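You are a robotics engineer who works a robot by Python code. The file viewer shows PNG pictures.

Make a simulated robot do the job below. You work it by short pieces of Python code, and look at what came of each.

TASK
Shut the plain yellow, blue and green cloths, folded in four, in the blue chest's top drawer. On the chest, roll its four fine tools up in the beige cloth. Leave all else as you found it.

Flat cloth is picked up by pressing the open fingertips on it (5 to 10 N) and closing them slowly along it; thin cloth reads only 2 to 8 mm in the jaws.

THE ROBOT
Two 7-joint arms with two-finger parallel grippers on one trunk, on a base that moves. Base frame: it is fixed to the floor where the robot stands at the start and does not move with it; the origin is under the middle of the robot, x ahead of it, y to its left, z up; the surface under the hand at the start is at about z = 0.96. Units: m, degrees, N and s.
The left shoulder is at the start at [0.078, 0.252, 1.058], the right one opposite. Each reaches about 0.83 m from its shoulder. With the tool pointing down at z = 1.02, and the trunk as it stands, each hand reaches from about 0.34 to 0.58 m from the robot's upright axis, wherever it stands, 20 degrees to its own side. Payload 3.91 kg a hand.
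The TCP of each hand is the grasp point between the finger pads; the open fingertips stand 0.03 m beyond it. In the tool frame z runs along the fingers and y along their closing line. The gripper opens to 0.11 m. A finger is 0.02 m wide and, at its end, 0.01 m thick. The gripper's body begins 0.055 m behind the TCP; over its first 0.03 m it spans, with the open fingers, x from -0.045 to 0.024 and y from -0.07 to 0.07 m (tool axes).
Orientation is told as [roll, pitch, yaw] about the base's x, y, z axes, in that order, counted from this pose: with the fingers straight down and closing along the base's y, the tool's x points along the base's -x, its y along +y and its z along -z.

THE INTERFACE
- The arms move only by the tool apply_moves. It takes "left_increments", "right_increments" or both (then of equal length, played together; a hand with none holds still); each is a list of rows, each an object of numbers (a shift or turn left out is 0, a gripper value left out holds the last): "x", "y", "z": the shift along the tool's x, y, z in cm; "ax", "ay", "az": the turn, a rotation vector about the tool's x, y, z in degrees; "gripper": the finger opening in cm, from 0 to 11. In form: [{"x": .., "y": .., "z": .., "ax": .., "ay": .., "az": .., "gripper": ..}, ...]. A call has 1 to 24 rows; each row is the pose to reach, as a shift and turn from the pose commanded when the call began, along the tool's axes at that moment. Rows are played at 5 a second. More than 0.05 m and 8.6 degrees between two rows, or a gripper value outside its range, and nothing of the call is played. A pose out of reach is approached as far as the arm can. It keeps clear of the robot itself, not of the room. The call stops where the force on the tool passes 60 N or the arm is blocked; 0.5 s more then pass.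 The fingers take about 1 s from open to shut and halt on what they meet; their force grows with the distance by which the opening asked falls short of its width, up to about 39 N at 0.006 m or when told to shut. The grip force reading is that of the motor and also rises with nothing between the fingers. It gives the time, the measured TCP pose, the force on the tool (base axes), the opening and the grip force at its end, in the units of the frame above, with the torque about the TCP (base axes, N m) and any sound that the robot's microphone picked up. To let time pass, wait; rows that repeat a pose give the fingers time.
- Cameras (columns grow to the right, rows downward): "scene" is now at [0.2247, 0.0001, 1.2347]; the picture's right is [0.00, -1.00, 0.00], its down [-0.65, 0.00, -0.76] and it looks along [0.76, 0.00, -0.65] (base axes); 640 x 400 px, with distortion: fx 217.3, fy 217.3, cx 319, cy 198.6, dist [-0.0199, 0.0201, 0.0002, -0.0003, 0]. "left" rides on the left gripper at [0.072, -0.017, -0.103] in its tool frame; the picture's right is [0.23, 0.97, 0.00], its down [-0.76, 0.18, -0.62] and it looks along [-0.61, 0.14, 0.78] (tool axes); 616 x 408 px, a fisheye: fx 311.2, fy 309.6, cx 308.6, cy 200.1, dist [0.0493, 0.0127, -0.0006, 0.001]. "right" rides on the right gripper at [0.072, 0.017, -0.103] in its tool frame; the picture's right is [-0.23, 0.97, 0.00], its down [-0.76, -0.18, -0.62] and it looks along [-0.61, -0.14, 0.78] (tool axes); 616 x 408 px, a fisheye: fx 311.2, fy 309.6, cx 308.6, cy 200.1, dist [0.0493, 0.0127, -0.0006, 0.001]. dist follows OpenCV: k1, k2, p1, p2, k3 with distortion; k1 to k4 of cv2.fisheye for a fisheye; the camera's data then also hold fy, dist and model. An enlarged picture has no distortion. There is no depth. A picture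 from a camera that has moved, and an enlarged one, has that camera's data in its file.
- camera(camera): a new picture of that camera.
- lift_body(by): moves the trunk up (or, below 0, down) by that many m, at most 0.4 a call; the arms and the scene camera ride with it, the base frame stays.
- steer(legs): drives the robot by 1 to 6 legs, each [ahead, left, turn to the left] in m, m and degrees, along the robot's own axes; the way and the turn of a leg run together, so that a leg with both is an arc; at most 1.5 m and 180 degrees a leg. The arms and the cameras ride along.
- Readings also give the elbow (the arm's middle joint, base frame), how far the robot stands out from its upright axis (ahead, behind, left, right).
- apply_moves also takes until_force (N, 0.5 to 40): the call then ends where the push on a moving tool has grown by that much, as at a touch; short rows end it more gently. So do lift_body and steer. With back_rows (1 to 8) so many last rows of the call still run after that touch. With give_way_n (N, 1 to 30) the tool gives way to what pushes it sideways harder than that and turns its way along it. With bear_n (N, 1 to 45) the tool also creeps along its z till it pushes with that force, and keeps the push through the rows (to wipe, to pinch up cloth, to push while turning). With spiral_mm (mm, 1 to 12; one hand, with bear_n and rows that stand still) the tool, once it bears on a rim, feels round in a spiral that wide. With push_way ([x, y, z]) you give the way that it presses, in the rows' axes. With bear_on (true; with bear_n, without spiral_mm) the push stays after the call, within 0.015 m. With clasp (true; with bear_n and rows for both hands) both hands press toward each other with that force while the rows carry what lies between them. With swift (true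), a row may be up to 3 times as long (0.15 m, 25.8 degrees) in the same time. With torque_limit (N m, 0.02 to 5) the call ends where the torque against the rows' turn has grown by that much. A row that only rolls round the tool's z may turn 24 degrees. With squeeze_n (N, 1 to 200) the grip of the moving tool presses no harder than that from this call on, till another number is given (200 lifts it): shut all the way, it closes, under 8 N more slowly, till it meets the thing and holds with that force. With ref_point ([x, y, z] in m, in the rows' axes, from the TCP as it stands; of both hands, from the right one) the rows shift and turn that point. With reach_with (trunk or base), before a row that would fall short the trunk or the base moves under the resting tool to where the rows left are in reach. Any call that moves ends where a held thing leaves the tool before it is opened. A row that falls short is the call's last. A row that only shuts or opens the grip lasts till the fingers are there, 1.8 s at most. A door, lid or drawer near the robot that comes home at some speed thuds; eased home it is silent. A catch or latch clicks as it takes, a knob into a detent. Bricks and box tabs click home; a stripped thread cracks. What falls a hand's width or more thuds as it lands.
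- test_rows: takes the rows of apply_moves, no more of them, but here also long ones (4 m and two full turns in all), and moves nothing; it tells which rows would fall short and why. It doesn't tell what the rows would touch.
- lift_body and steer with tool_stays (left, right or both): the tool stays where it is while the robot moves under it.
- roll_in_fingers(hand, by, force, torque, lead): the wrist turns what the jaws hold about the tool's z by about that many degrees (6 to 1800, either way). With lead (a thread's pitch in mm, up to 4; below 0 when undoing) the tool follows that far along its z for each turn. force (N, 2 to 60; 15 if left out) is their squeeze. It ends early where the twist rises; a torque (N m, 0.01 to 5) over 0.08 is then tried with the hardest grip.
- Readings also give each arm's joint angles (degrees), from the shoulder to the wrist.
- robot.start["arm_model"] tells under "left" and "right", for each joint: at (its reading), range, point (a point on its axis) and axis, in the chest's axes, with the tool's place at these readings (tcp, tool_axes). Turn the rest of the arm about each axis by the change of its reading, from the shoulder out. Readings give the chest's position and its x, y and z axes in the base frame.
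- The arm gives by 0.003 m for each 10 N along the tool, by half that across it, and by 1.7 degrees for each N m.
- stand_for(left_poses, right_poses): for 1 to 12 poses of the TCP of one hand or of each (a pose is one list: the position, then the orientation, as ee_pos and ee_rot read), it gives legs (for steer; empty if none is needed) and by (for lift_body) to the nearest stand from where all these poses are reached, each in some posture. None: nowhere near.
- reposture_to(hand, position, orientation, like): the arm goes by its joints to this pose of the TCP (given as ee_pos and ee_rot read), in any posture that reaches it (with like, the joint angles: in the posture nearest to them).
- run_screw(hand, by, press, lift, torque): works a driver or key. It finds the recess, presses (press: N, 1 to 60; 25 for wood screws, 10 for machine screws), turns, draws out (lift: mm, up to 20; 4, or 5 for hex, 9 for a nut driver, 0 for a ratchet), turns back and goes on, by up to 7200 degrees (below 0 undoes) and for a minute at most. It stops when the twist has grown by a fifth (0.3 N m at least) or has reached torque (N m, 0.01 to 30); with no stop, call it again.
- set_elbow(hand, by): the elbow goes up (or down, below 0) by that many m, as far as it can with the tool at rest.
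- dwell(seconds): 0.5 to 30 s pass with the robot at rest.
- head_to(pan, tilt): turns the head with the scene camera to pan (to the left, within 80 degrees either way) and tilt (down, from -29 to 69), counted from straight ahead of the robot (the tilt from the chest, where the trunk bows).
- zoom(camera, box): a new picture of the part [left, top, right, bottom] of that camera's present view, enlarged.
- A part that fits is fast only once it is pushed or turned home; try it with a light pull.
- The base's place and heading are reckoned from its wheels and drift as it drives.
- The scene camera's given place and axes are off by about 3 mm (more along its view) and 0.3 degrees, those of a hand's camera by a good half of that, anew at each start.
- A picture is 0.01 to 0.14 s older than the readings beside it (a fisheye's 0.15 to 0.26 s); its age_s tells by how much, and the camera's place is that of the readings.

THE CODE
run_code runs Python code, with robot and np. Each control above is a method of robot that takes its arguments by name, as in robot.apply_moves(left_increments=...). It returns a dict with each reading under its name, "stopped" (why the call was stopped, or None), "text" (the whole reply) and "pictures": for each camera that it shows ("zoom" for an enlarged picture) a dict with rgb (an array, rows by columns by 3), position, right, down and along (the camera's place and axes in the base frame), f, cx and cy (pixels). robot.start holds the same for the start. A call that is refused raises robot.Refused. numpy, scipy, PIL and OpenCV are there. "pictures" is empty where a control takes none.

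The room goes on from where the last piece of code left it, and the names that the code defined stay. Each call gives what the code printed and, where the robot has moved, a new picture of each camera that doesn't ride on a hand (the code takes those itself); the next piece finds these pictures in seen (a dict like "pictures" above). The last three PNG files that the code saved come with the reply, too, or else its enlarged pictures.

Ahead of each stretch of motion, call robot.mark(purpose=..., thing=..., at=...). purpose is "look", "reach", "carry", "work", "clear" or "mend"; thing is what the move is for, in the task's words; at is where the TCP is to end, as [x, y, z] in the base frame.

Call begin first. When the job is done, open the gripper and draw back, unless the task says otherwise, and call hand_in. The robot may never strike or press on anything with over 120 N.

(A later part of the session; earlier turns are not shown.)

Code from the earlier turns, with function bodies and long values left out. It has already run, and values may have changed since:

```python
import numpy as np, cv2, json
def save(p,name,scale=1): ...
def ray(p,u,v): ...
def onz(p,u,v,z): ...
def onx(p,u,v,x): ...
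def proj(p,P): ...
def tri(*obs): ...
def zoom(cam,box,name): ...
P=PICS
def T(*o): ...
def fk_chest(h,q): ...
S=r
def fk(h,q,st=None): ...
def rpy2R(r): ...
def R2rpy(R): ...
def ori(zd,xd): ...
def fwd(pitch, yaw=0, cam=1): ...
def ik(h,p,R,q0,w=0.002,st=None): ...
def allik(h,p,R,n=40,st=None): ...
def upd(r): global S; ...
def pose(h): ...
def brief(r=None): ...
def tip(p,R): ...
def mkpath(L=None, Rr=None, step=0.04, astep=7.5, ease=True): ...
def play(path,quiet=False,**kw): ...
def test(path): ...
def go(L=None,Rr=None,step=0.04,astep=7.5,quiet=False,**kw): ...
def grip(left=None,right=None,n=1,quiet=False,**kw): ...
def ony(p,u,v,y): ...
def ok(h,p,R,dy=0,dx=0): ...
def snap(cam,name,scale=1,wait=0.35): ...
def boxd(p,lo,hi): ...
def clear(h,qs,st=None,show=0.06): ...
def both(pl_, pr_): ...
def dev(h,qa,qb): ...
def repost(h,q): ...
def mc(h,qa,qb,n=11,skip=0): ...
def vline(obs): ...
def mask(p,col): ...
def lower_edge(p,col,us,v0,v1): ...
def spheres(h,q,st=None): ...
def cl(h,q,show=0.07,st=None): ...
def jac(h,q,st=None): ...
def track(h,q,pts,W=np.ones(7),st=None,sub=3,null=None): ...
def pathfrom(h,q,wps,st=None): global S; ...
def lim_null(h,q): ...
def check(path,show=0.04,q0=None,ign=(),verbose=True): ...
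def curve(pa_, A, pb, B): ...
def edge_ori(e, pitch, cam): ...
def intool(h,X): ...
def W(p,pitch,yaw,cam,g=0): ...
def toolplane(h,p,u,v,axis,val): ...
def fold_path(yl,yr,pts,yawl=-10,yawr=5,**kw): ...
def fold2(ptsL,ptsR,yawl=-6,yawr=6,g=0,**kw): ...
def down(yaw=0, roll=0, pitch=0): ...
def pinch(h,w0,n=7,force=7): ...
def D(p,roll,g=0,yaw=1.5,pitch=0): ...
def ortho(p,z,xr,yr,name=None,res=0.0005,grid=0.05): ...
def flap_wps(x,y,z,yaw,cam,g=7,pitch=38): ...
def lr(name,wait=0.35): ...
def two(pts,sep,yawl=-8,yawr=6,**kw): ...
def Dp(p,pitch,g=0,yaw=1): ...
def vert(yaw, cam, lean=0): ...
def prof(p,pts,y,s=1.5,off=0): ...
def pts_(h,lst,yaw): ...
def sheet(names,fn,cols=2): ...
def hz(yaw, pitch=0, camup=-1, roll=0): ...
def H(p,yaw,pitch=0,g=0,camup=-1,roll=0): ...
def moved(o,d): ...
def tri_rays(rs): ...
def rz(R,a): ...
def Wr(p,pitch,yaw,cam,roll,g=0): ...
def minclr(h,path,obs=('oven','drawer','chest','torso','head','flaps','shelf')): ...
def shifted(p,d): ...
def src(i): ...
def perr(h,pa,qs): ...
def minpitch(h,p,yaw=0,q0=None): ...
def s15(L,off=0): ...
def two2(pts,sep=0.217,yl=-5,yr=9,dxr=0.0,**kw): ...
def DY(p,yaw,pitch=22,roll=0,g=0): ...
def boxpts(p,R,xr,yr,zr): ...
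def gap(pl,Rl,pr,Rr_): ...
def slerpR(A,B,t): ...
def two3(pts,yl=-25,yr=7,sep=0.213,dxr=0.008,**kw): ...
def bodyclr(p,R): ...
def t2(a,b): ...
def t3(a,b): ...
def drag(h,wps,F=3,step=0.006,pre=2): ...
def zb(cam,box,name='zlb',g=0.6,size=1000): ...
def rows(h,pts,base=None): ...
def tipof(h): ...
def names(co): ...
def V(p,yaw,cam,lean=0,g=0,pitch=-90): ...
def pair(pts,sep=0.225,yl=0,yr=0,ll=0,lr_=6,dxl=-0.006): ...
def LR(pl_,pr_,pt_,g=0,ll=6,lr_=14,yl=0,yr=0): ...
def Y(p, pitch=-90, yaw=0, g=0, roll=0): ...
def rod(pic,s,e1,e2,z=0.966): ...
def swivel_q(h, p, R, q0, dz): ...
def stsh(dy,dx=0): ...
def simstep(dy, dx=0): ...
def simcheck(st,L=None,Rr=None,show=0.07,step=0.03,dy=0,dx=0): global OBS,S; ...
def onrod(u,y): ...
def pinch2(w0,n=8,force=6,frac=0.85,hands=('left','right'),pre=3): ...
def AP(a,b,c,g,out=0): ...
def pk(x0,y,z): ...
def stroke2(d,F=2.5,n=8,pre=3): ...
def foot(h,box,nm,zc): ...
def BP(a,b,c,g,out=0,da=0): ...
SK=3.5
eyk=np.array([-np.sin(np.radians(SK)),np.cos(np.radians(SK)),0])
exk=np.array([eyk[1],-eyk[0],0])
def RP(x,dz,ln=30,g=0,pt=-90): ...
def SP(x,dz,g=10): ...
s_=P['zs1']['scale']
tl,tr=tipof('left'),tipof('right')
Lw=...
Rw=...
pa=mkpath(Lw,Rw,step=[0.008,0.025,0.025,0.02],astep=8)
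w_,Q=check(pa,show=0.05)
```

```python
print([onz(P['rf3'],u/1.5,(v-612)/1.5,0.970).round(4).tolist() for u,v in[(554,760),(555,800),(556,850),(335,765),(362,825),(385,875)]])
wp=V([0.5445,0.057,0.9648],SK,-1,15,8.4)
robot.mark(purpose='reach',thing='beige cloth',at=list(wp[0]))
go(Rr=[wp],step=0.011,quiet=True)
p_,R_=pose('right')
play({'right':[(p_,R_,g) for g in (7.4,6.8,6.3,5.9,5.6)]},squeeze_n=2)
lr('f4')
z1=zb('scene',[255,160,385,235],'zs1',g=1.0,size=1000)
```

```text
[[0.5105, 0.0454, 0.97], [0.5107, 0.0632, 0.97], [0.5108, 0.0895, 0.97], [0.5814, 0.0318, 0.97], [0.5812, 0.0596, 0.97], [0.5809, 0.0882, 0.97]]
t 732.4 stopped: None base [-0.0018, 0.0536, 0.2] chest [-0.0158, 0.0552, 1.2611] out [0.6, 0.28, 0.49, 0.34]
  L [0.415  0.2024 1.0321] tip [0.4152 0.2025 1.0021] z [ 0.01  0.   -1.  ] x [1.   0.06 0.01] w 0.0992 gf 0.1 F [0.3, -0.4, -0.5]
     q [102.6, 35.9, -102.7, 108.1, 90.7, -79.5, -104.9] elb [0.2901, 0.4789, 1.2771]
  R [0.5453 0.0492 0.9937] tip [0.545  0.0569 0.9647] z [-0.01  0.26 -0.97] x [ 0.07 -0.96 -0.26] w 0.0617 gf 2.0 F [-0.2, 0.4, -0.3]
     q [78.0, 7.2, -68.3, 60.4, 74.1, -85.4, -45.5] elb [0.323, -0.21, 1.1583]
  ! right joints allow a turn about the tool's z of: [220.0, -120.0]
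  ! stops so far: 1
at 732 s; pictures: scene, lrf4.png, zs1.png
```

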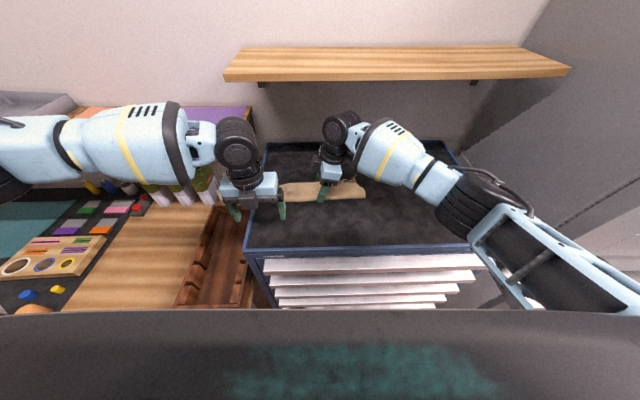

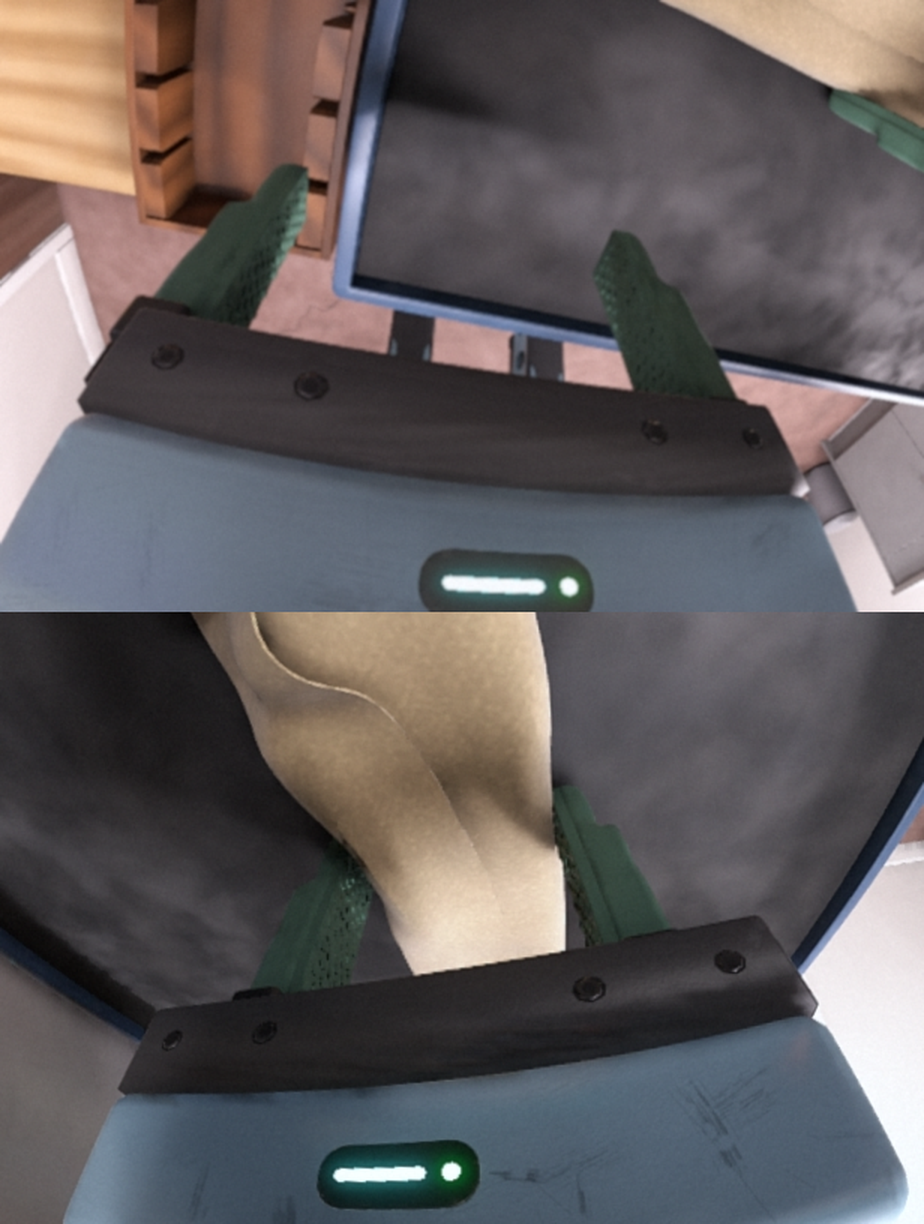

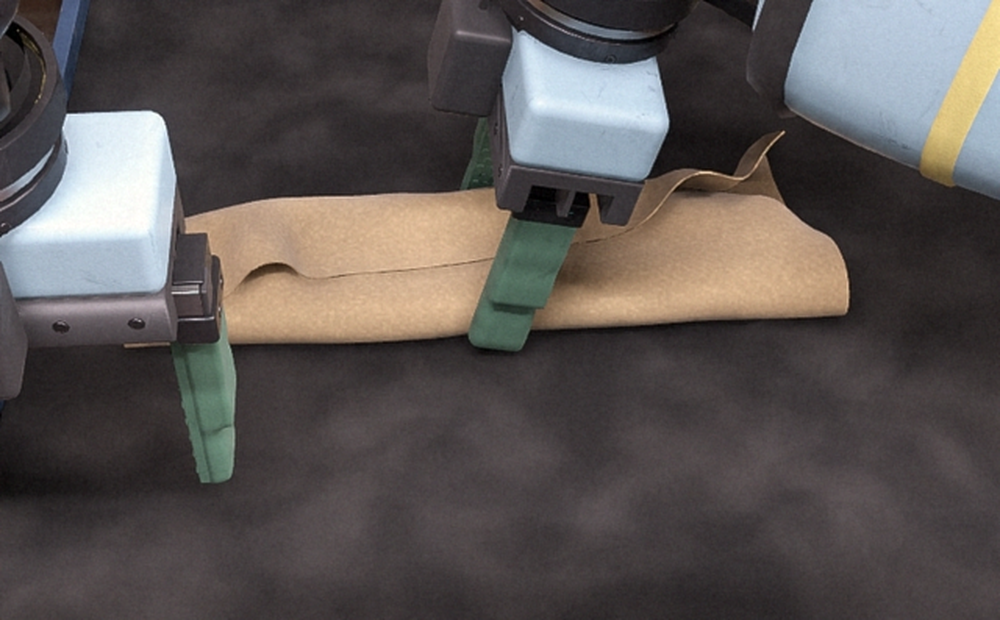

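```python
t0=tipof('right')
Rw=[V(t0-exk*0.10+[0,0.006,0.0003],SK,-1,15,5.6)]
pa=mkpath(Rr=Rw,step=0.011); w_,Q=check(pa,show=0.06); r=test(pa)
robot.mark(purpose='work',thing='beige cloth',at=list(Rw[-1][0]))
if w_>0.013: play(pa)
lr('f5')
z1=zb('scene',[255,180,385,255],'zs1',g=1.0,size=1000)
```

```text
right 11 rows; end q [ 72.  17. -69.  91.  72. -88. -26.] elbow [ 0.303 -0.268  1.127] err 0.0 min|j6| 86.0 max j4 91.0 {'shelf': (0.042, 'wrist', 0), 'flaps': (0.042, 'wrist', 0)}
  hands (0.055, 'body', 'body', 9)
11 rows: every row is in reach
t 734.9 stopped: None base [-0.0018, 0.0536, 0.2] chest [-0.0161, 0.0552, 1.2613] out [0.51, 0.28, 0.49, 0.39]
  L [0.4152 0.2025 1.0317] tip [0.4154 0.2026 1.0017] z [ 0.01  0.   -1.  ] x [1.   0.06 0.01] w 0.0992 gf 0.0 F [0.5, -0.3, -0.3]
     q [102.5, 35.9, -102.8, 108.0, 90.6, -79.4, -104.9] elb [0.2901, 0.4789, 1.2771]
  R [0.4455 0.0493 0.9944] tip [0.4451 0.057  0.9654] z [-0.01  0.26 -0.97] x [ 0.06 -0.96 -0.26] w 0.0617 gf 2.4 F [-0.1, 0.4, -0.7]
     q [72.3, 17.2, -70.0, 90.8, 72.3, -87.9, -26.2] elb [0.304, -0.268, 1.1299]
  ! right joints allow a turn about the tool's z of: [210.0, -140.0]
  ! stops so far: 1
at 735 s; pictures: scene, lrf5.png, zs1.png
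```

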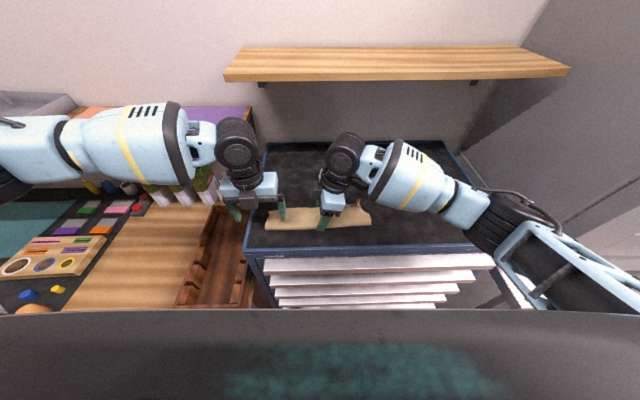

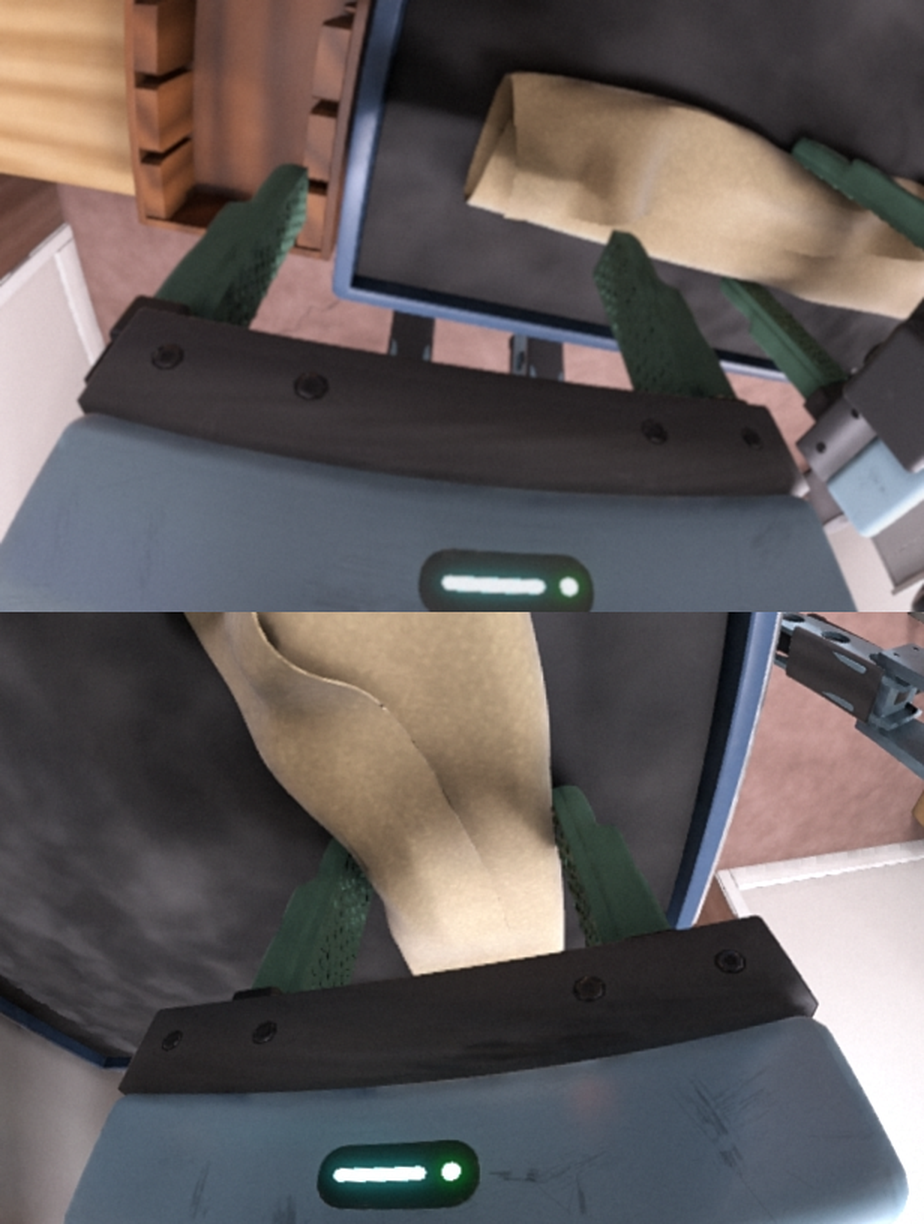

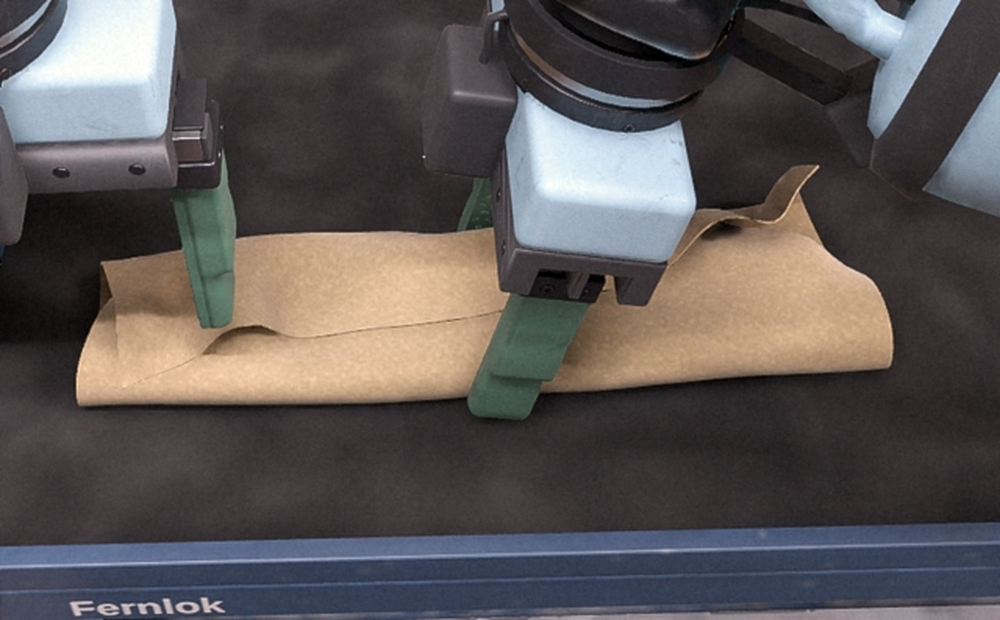

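```python
robot.mark(purpose='clear',thing='beige cloth',at=S['right_ee_pos'])
grip(right=7.4,quiet=True,squeeze_n=200)
def SQ(x,dz,gR=0):
    s=x-0.495
    l=pk(0.492,0.098,0.9726+dz)+exk*s+eyk*0.055+[0,0.004,0]; r_=pk(0.495,0.027,0.9775+0.0026+dz)+exk*s+[0,0.004,0]
    return (Y(l,-90,SK,10),V(r_,SK,-1,15,gR))
tl,tr=tipof('left'),tipof('right')
seq=[(Y(tl+[0,-0.004,0],-90,SK,10),V(tr+[0,-0.004,0.028],SK,-1,15,7.4)),(Y([0.414,0.175,1.0],-90,SK,10),V([0.434,0.038,1.003],SK,-1,15,3)),SQ(0.423,0.018),SQ(0.423,0.001)]
pa=mkpath([s[0] for s in seq],[s[1] for s in seq],step=[0.014,0.012,0.012,0.008]); w_,Q=check(pa,show=0.05); r=test(pa)
print([gap(a[0],a[1],b[0],b[1]) for a,b in zip(pa['left'],pa['right'])])
robot.mark(purpose='reach',thing='beige cloth',at=list(seq[-1][1][0]))
if w_>0.01: play(pa)
lr('f6')
z1=zb('scene',[255,180,385,255],'zs1',g=1.0,size=1000)
```

```text
left 10 rows; end q [  99.   27. -104.  103.   89.  -77. -101.] elbow [0.312 0.435 1.262] err 0.0 min|j6| 77.0 max j4 108.0 {}
right 10 rows; end q [ 72.  23. -68.  99.  74. -90. -24.] elbow [ 0.295 -0.301  1.132] err 0.0 min|j6| 89.0 max j4 100.0 {}
  hands (0.029, 'body', 'body', 6)
10 rows: every row is in reach
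[0.0587, 0.0561, 0.0554, 0.0516, 0.0459, 0.0392, 0.0349, 0.0349, 0.0349, 0.0349]
t 738.5 stopped: None base [-0.0018, 0.0536, 0.2] chest [-0.0158, 0.0552, 1.2611] out [0.51, 0.28, 0.45, 0.43]
  L [0.414  0.1527 1.0027] tip [0.4139 0.1528 0.9727] z [-0.  0. -1.] x [ 1.    0.06 -0.  ] w 0.0992 gf 0.0 F [0.3, -0.3, -0.2]
     q [99.5, 27.5, -103.9, 103.5, 88.9, -77.2, -100.6] elb [0.3119, 0.435, 1.2622]
  R [0.4252 0.0189 1.0101] tip [0.4247 0.0267 0.9811] z [-0.02  0.26 -0.97] x [ 0.05 -0.96 -0.26] w 0.0 gf 30.4 F [-0.4, 0.7, -0.5]
     q [71.6, 23.1, -68.0, 99.5, 73.9, -90.3, -23.2] elb [0.2951, -0.3011, 1.1301]
  ! left joints allow a turn about the tool's z of: [70.0, -270.0]
  ! right joints allow a turn about the tool's z of: [210.0, -150.0]
  ! stops so far: 1
at 739 s; pictures: scene, lrf6.png, zs1.png
```

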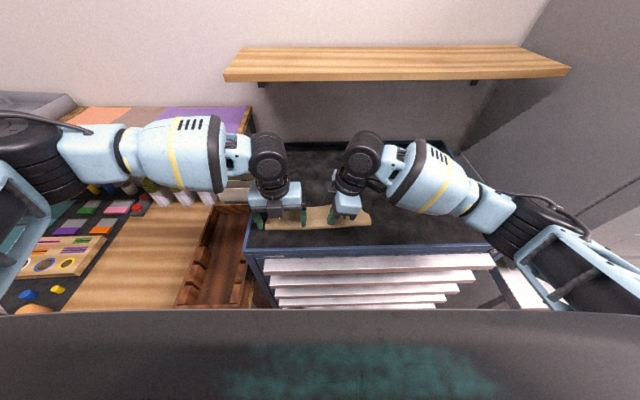

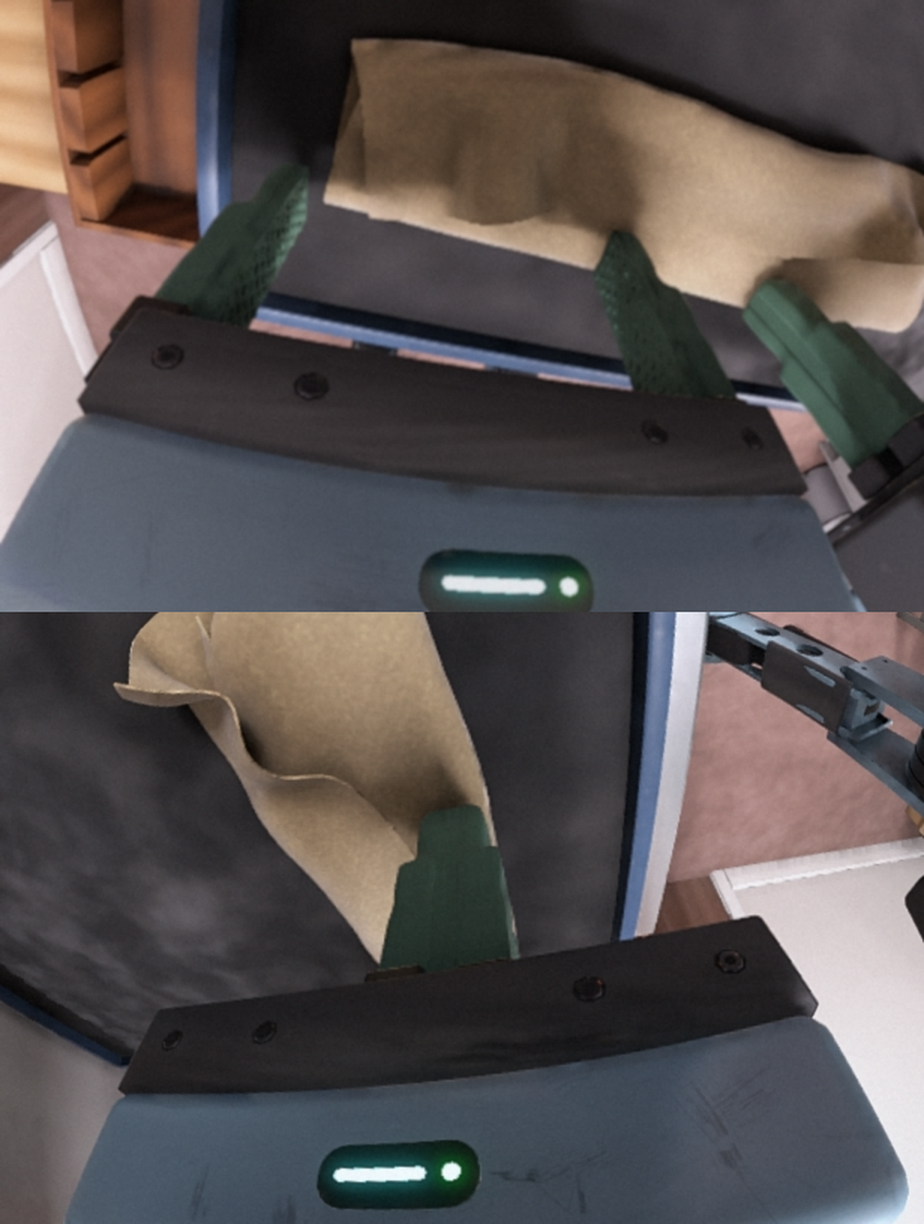

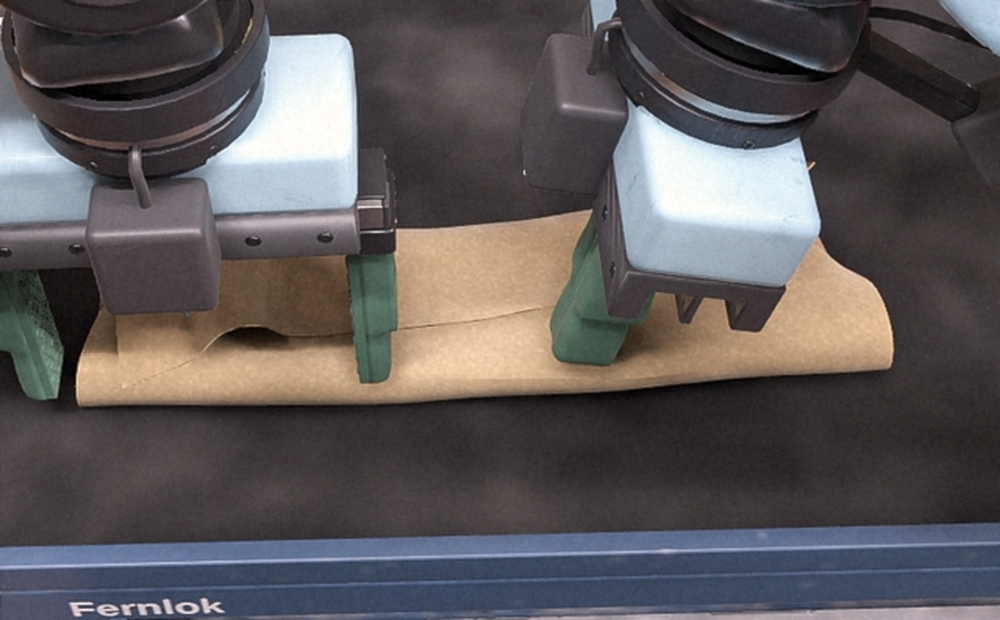

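```python
robot.mark(purpose='work',thing='beige cloth',at=list(pose('right')[0]+exk*0.076))
stroke2({'left':exk*0.079,'right':exk*0.077},F=3,n=11,pre=4)
lr('f7')
z1=zb('scene',[255,165,385,240],'zs1',g=1.0,size=1000)
```

```text
t 742.2 stopped: None base [-0.0018, 0.0536, 0.2] chest [-0.0162, 0.0551, 1.2611] out [0.59, 0.28, 0.42, 0.39]
  L [0.4932 0.1567 1.0021] tip [0.4932 0.1566 0.9721] z [-0. -0. -1.] x [ 1.    0.06 -0.  ] w 0.0995 gf 0.5 F [-0.5, -0.6, 3.0]
     q [97.2, 22.4, -101.3, 83.8, 91.3, -78.5, -115.4] elb [0.3232, 0.4068, 1.2518]
  R [0.5016 0.0241 1.0087] tip [0.5012 0.0318 0.9797] z [-0.01  0.26 -0.97] x [ 0.05 -0.96 -0.26] w 0.0 gf 30.3 F [0.2, 0.6, 2.6]
     q [75.4, 16.1, -67.2, 78.7, 74.6, -88.8, -36.3] elb [0.3132, -0.262, 1.1469]
  ! left joints allow a turn about the tool's z of: [50.0, -290.0]
  ! right joints allow a turn about the tool's z of: [230.0, -130.0]
  ! stops so far: 1
at 742 s; pictures: scene, lrf7.png, zs1.png
```

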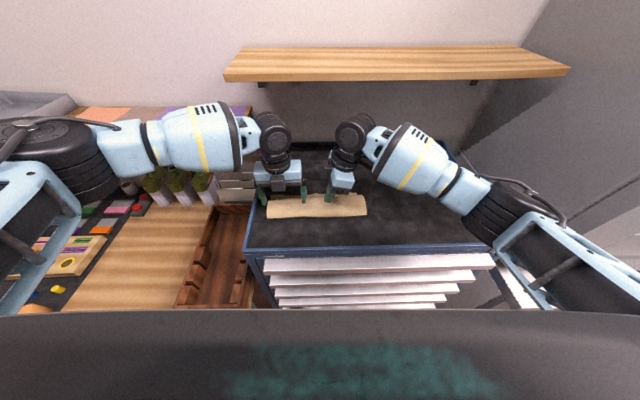

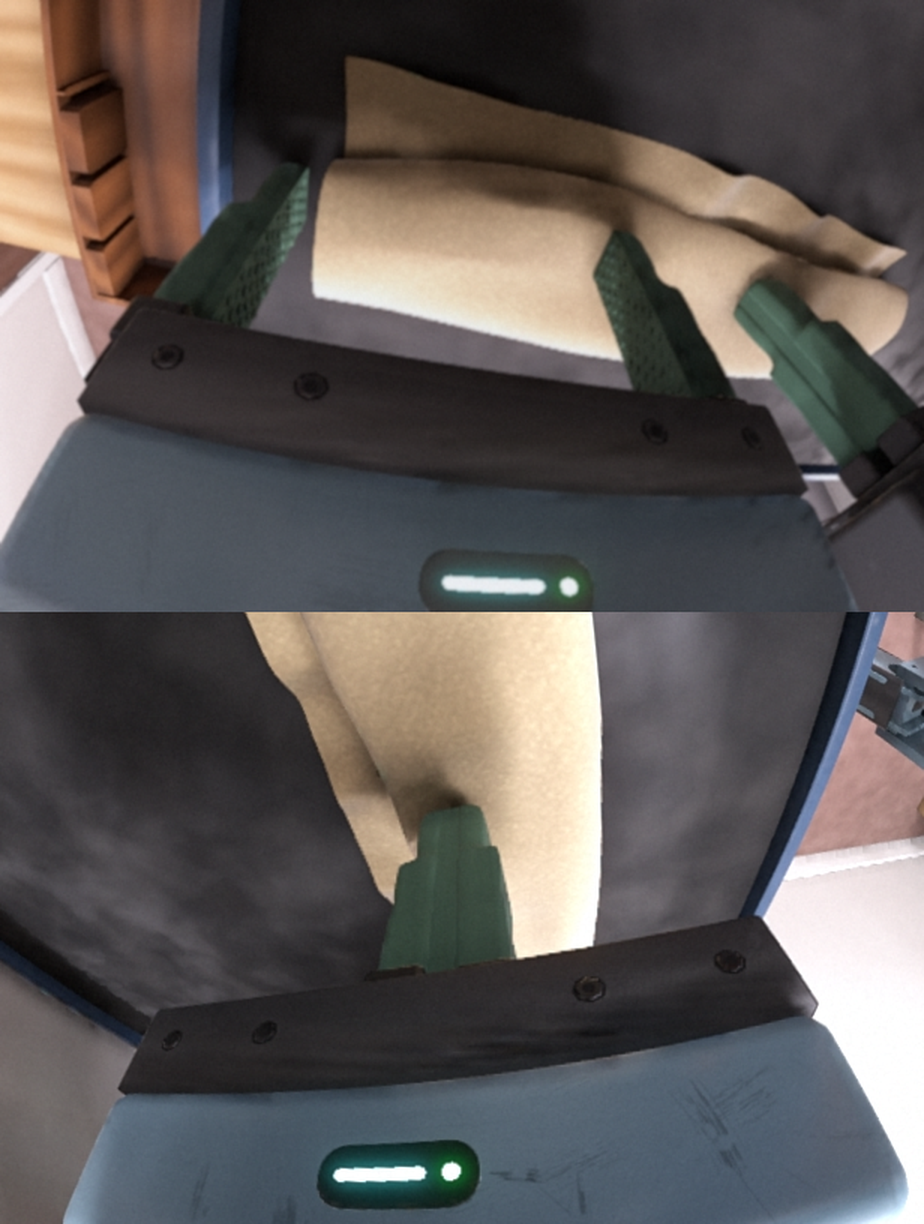

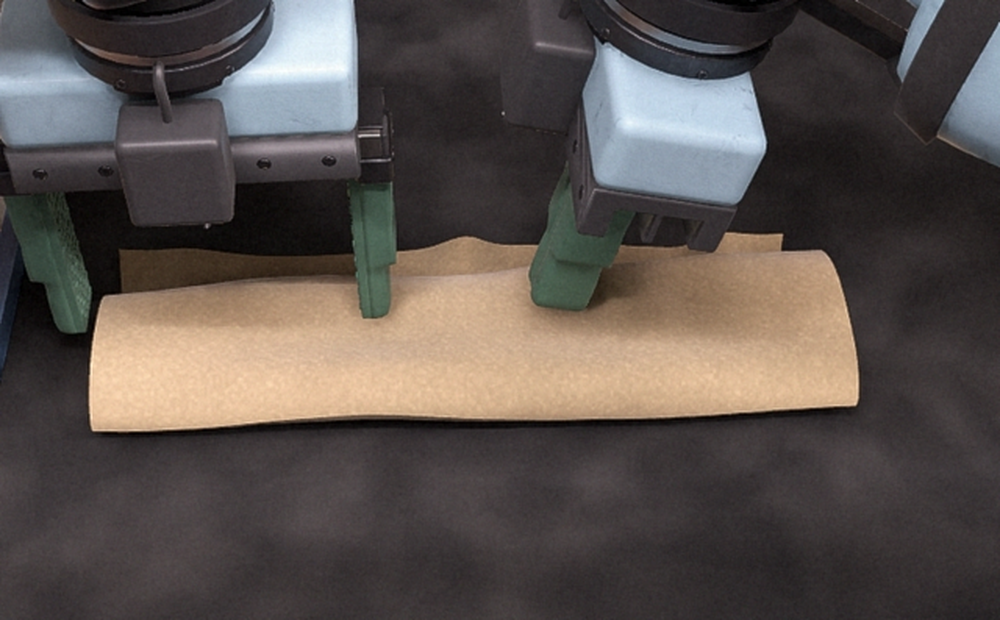

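```python
s_=P['zs1']['scale']
print('near fold scene',[onz(P['zs1'],u/s_,v/s_,0.960).round(3).tolist() for u,v in[(93,431),(250,424),(380,415),(480,419),(600,419),(720,414),(857,405)]])
print('tail edge scene',[onz(P['zs1'],u/s_,v/s_,0.959).round(3).tolist() for u,v in[(120,250),(250,250),(400,249),(520,245),(650,246),(782,235)]])
print('tail edge L',[onz(P['lf7'],u/1.5,v/1.5,0.958).round(3).tolist() for u,v in[(346,56),(450,87),(560,114),(680,151),(800,202),(906,251)]])
print('far fold L',[onz(P['lf7'],u/1.5,v/1.5,0.966).round(3).tolist() for u,v in[(332,159),(450,160),(560,172),(680,210),(800,258),(900,287)]])
print('R: tail',[onz(P['rf7'],u/1.5,(v-612)/1.5,0.961).round(3).tolist() for u,v in[(247,614),(318,745),(380,890)]],'far',[onz(P['rf7'],u/1.5,(v-612)/1.5,0.970).round(3).tolist() for u,v in[(303,614),(370,755),(408,845)]],'near',[onz(P['rf7'],u/1.5,(v-612)/1.5,0.970).round(3).tolist() for u,v in[(592,614),(602,750),(600,900)]])
z2=zb('scene',[335,186,376,222],'zs2',g=0.8,size=600)
z3=zb('scene',[260,190,301,226],'zs3',g=0.8,size=600)
zl=zb('left',[190,20,340,220],'zl1',g=0.8,size=700)
```

```text
near fold scene [[0.45, 0.199, 0.96], [0.453, 0.143, 0.96], [0.457, 0.097, 0.96], [0.455, 0.061, 0.96], [0.455, 0.017, 0.96], [0.458, -0.026, 0.96], [0.462, -0.076, 0.96]]
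tail edge scene [[0.539, 0.204, 0.959], [0.54, 0.152, 0.959], [0.54, 0.093, 0.959], [0.543, 0.045, 0.959], [0.542, -0.006, 0.959], [0.548, -0.059, 0.959]]
tail edge L [[0.533, 0.206, 0.958], [0.531, 0.172, 0.958], [0.534, 0.136, 0.958], [0.536, 0.091, 0.958], [0.538, 0.029, 0.958], [0.542, -0.055, 0.958]]
far fold L [[0.501, 0.203, 0.966], [0.511, 0.166, 0.966], [0.517, 0.131, 0.966], [0.518, 0.084, 0.966], [0.519, 0.019, 0.966], [0.527, -0.059, 0.966]]
R: tail [[0.544, -0.048, 0.961], [0.541, -0.002, 0.961], [0.543, 0.073, 0.961]] far [[0.527, -0.045, 0.97], [0.523, 0.001, 0.97], [0.522, 0.041, 0.97]] near [[0.456, -0.031, 0.97], [0.453, 0.013, 0.97], [0.449, 0.091, 0.97]]
at 742 s; pictures: zs2.png, zs3.png, zl1.png
```

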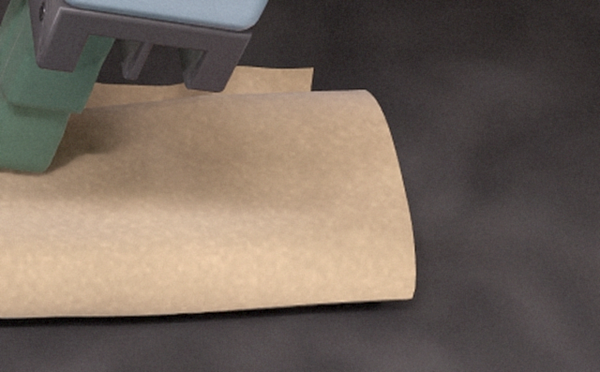

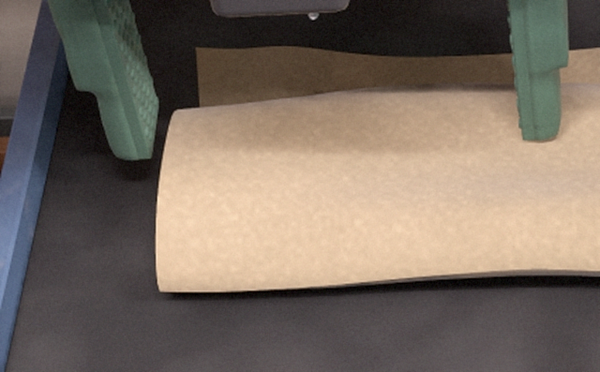

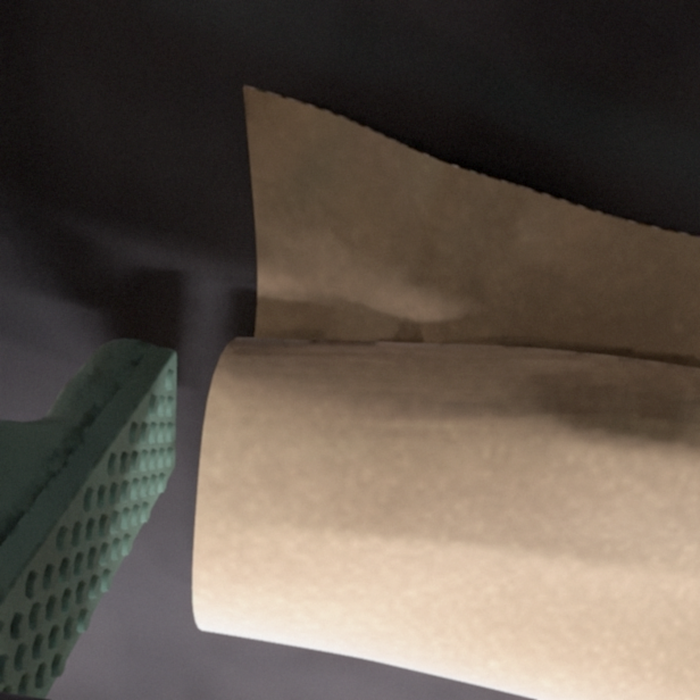

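```python
tl,tr=tipof('left'),tipof('right')
seq=[(Y(tl+[-0.001,0,0.011],-90,SK,10),V(tr+[-0.001,0,0.011],SK,-1,15,0)),SQ(0.481,0.019),SQ(0.465,0.013),SQ(0.464,0.001)]
pa=mkpath([s[0] for s in seq],[s[1] for s in seq],step=[0.008,0.014,0.014,0.007]); w_,Q=check(pa,show=0.05); r=test(pa)
robot.mark(purpose='reach',thing='beige cloth',at=list(seq[-1][1][0]))
if w_>0.01:
    play(pa)
    robot.mark(purpose='work',thing='beige cloth',at=list(pose('right')[0]+exk*0.072))
    stroke2({'left':exk*0.076,'right':exk*0.072},F=3,n=11,pre=4)
lr('f8')
z1=zb('scene',[255,165,385,240],'zs1',g=1.0,size=1000)
```

```text
left 7 rows; end q [  98.   25. -102.   94.   90.  -78. -108.] elbow [0.316 0.423 1.256] err 0.0 min|j6| 78.0 max j4 94.0 {}
right 7 rows; end q [ 73.  20. -67.  89.  74. -90. -31.] elbow [ 0.304 -0.282  1.138] err 0.0 min|j6| 89.0 max j4 89.0 {}
  hands (0.028, 'body', 'body', 1)
7 rows: every row is in reach
t 744.1 stopped: None base [-0.0018, 0.0536, 0.2] chest [-0.0162, 0.0552, 1.2612] out [0.56, 0.28, 0.44, 0.41]
  L [0.4549 0.1554 1.0029] tip [0.4548 0.1555 0.9729] z [-0.  0. -1.] x [ 1.    0.06 -0.  ] w 0.0995 gf 0.5 F [0.1, -0.6, 1.8]
     q [97.4, 25.4, -101.2, 93.7, 89.3, -79.1, -108.3] elb [0.3172, 0.4239, 1.253]
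  R [0.4667 0.0213 1.0091] tip [0.4662 0.029  0.9801] z [-0.02  0.26 -0.97] x [ 0.06 -0.96 -0.26] w 0.0 gf 31.0 F [-0.3, 0.5, 0.8]
     q [73.2, 19.4, -67.1, 88.6, 74.1, -90.0, -30.8] elb [0.304, -0.2812, 1.137]
  ! left joints allow a turn about the tool's z of: [60.0, -280.0]
  ! right joints allow a turn about the tool's z of: [220.0, -140.0]
  ! stops so far: 1
t 747.5 stopped: None base [-0.0017, 0.0536, 0.2] chest [-0.0163, 0.055, 1.2611] out [0.63, 0.28, 0.4, 0.37]
  L [0.5304 0.1599 1.0023] tip [0.5303 0.1599 0.9723] z [-0. -0. -1.] x [ 1.    0.06 -0.  ] w 0.0995 gf 0.9 F [-0.2, -1.2, 3.5]
     q [95.4, 18.8, -98.7, 72.5, 91.1, -80.6, -123.0] elb [0.328, 0.3872, 1.2419]
  R [0.5386 0.0266 1.0085] tip [0.5381 0.0343 0.9795] z [-0.02  0.26 -0.97] x [ 0.06 -0.96 -0.26] w 0.0 gf 30.2 F [-0.6, 0.5, 2.7]
     q [77.6, 11.2, -66.3, 66.0, 74.5, -88.3, -44.3] elb [0.3208, -0.2337, 1.157]
  ! left joints allow a turn about the tool's z of: [40.0, -290.0]
  ! right joints allow a turn about the tool's z of: [240.0, -120.0]
  ! stops so far: 1
at 749 s; pictures: scene, lrf8.png, zs1.png
```

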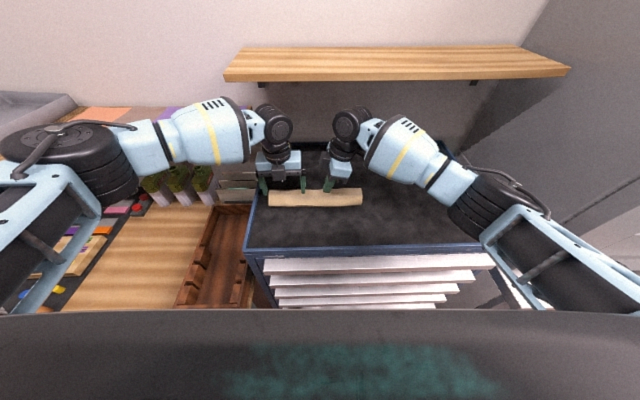

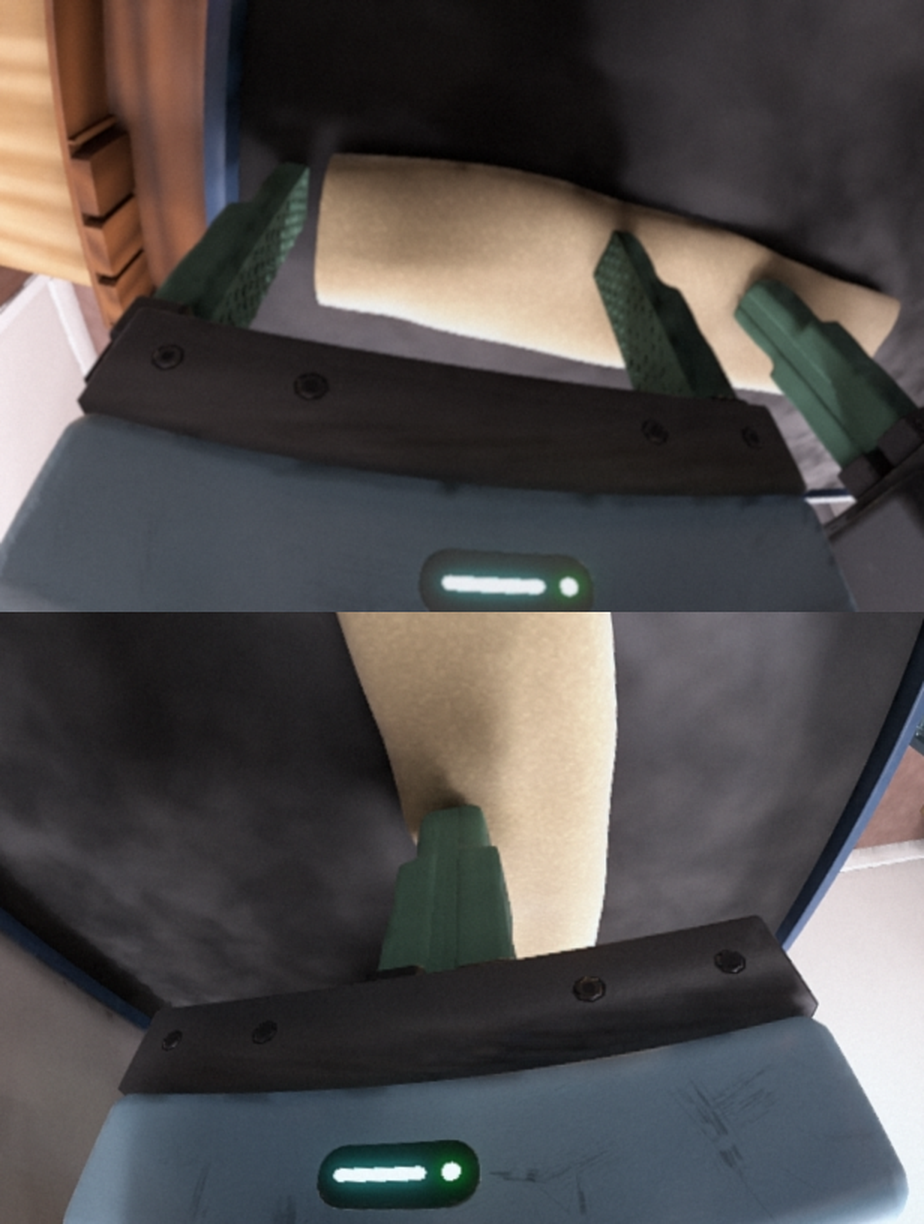

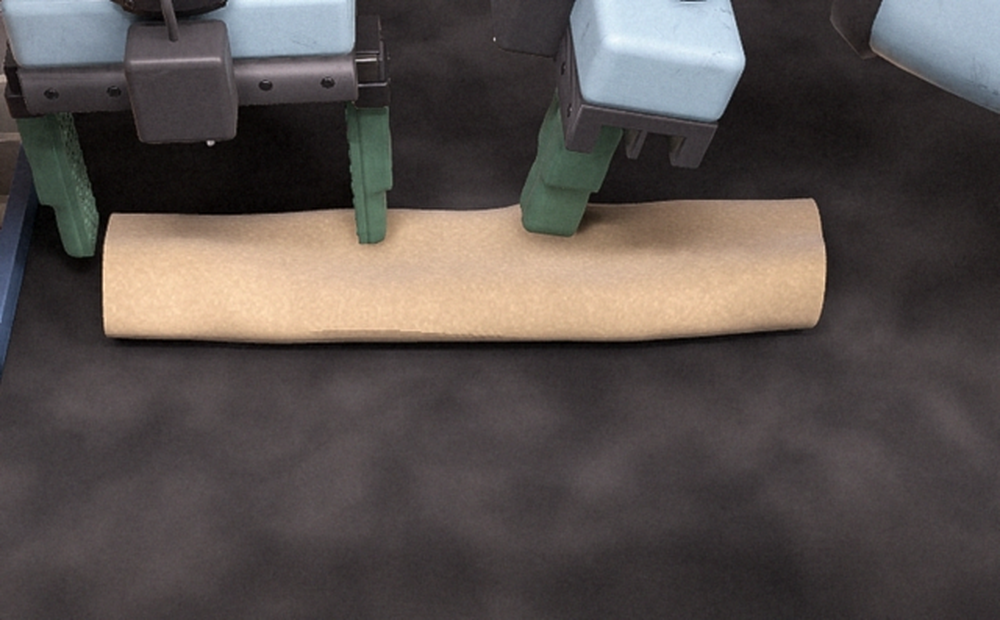

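```python
s_=P['zs1']['scale']
print('near fold scene',[onz(P['zs1'],u/s_,v/s_,0.960).round(3).tolist() for u,v in[(108,337),(250,342),(380,341),(480,340),(600,341),(720,334),(815,327)]])
print('far fold L',[onz(P['lf8'],u/1.5,v/1.5,0.966).round(3).tolist() for u,v in[(332,154),(450,159),(560,180),(680,220),(800,260),(898,298)]])
print('R far',[onz(P['rf8'],u/1.5,(v-612)/1.5,0.970).round(3).tolist() for u,v in[(338,614),(385,745),(410,830)]],'near',[onz(P['rf8'],u/1.5,(v-612)/1.5,0.970).round(3).tolist() for u,v in[(611,614),(615,750),(603,900)]])
tl,tr=tipof('left'),tipof('right')
Lw=[Y(tl+[-0.002,0,0.012],-89,SK,10),Y([0.50,0.175,1.02],-88,SK,10),Y([0.45,0.215,1.05],-85,SK,10),Y([0.41,0.25,1.07],-82,SK,10)]
Rw=[V(tr+[-0.002,0,0.012],SK,-1,15,0),V([0.525,-0.01,1.015],SK,-1,22,5),V([0.522,-0.07,1.02],SK,-1,33,10),V([0.522,-0.10,1.005],SK,-1,42,11)]
pa=mkpath(Lw,Rw,step=[0.008,0.025,0.03,0.03]); w_,Q=check(pa,show=0.06); r=test(pa)
p_,R_=Rw[-1][:2]; c_=p_+R_@[0.072,0.017,-0.103]; print('cam',c_.round(3),'look',(R_@[-0.61,-0.14,0.78]).round(2))
d_=R_.T@(np.array([0.525,-0.07,0.968])-c_); print('end in cam axes', np.round([d_@[-0.23,0.97,0],d_@[-0.76,-0.18,-0.62],d_@[-0.61,-0.14,0.78]],3))
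```

```text
near fold scene [[0.494, 0.201, 0.96], [0.491, 0.147, 0.96], [0.492, 0.099, 0.96], [0.493, 0.061, 0.96], [0.492, 0.016, 0.96], [0.496, -0.029, 0.96], [0.499, -0.066, 0.96]]
far fold L [[0.54, 0.206, 0.966], [0.548, 0.17, 0.966], [0.552, 0.134, 0.966], [0.552, 0.086, 0.966], [0.555, 0.021, 0.966], [0.558, -0.06, 0.966]]
R far [[0.556, -0.04, 0.97], [0.555, 0.001, 0.97], [0.556, 0.036, 0.97]] near [[0.489, -0.029, 0.97], [0.486, 0.015, 0.97], [0.485, 0.093, 0.97]]
left 10 rows; end q [ 107.   46.  -97.  118.   89.  -85. -105.] elbow [0.25  0.528 1.299] err 0.0 min|j6| 81.0 max j4 118.0 {'shelf': (0.036, 'wrist', 1), 'flaps': (0.036, 'wrist', 1)}
right 10 rows; end q [ 64.  35. -48.  77.  96. -83. -63.] elbow [ 0.253 -0.37   1.118] err 0.0 min|j6| 83.0 max j4 80.0 {'shelf': (0.022, 'wrist', 2), 'flaps': (0.022, 'wrist', 2)}
  hands (0.028, 'body', 'body', 0)
10 rows: every row is in reach
cam [ 0.514 -0.243  1.056] look [ 0.08  0.98 -0.17]
end in cam axes [-0.005 -0.055  0.186]
at 749 s; pictures: scene
```

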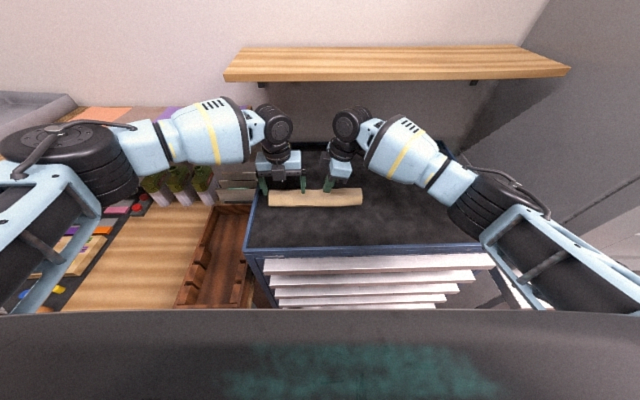

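```python
Rw=[V(tr+[-0.002,0,0.012],SK,-1,15,0),V([0.524,-0.012,1.012],SK,-1,23,5),V([0.523,-0.08,1.01],SK,-1,35,10),V([0.524,-0.115,0.982],SK,-1,44,11)]
pa=mkpath(Lw,Rw,step=[0.008,0.025,0.03,0.025]); w_,Q=check(pa,show=0.06); r=test(pa)
robot.mark(purpose='clear',thing='beige cloth',at=list(Rw[-1][0]))
if w_>0.013: play(pa)
lr('f9')
uv=proj(P['rf9'],np.array([[0.526,-0.066,0.968]]))[0]; print(uv)
zr=zb('right',[int(uv[0]-85),max(0,int(uv[1]-60)),int(uv[0]+85),max(0,int(uv[1]-60))+120],'zr1',g=0.6,size=1100)
z1=zb('scene',[255,165,385,240],'zs1',g=1.0,size=1000)
```

```text
left 10 rows; end q [ 107.   46.  -97.  118.   89.  -85. -105.] elbow [0.25  0.528 1.299] err 0.0 min|j6| 81.0 max j4 118.0 {'shelf': (0.036, 'wrist', 1), 'flaps': (0.036, 'wrist', 1)}
right 10 rows; end q [ 61.  36. -47.  74.  98. -82. -68.] elbow [ 0.245 -0.373  1.108] err 0.0 min|j6| 82.0 max j4 80.0 {'shelf': (0.024, 'wrist', 2), 'flaps': (0.024, 'wrist', 2), 'chest': (0.036, 'cam', 9)}
  hands (0.028, 'body', 'body', 0)
10 rows: every row is in reach
t 751.4 stopped: None base [-0.0017, 0.0536, 0.2] chest [-0.0152, 0.0549, 1.2609] out [0.6, 0.28, 0.54, 0.51]
  L [0.4064 0.2492 1.0993] tip [0.4105 0.2495 1.0696] z [ 0.14  0.01 -0.99] x [0.99 0.06 0.14] w 0.0992 gf 0.2 F [0.6, -0.6, -0.4]
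     q [106.9, 46.3, -95.9, 117.9, 88.5, -85.9, -105.2] elb [0.2521, 0.528, 1.2961]
  R [ 0.5255 -0.1363  1.001 ] tip [ 0.5242 -0.1153  0.9796] z [-0.04  0.7  -0.71] x [ 0.04 -0.71 -0.7 ] w 0.1085 gf 0.0 F [-1.1, 0.3, -1.1]
     q [60.5, 35.3, -45.7, 74.0, 96.9, -82.7, -68.6] elb [0.2451, -0.3712, 1.1039]
  ! left joints allow a turn about the tool's z of: [60.0, -270.0]
  ! right joints allow a turn about the tool's z of: [240.0, -100.0]
  ! stops so far: 1
[310.0123 154.4077]
at 751 s; pictures: scene, lrf9.png, zr1.png, zs1.png
```

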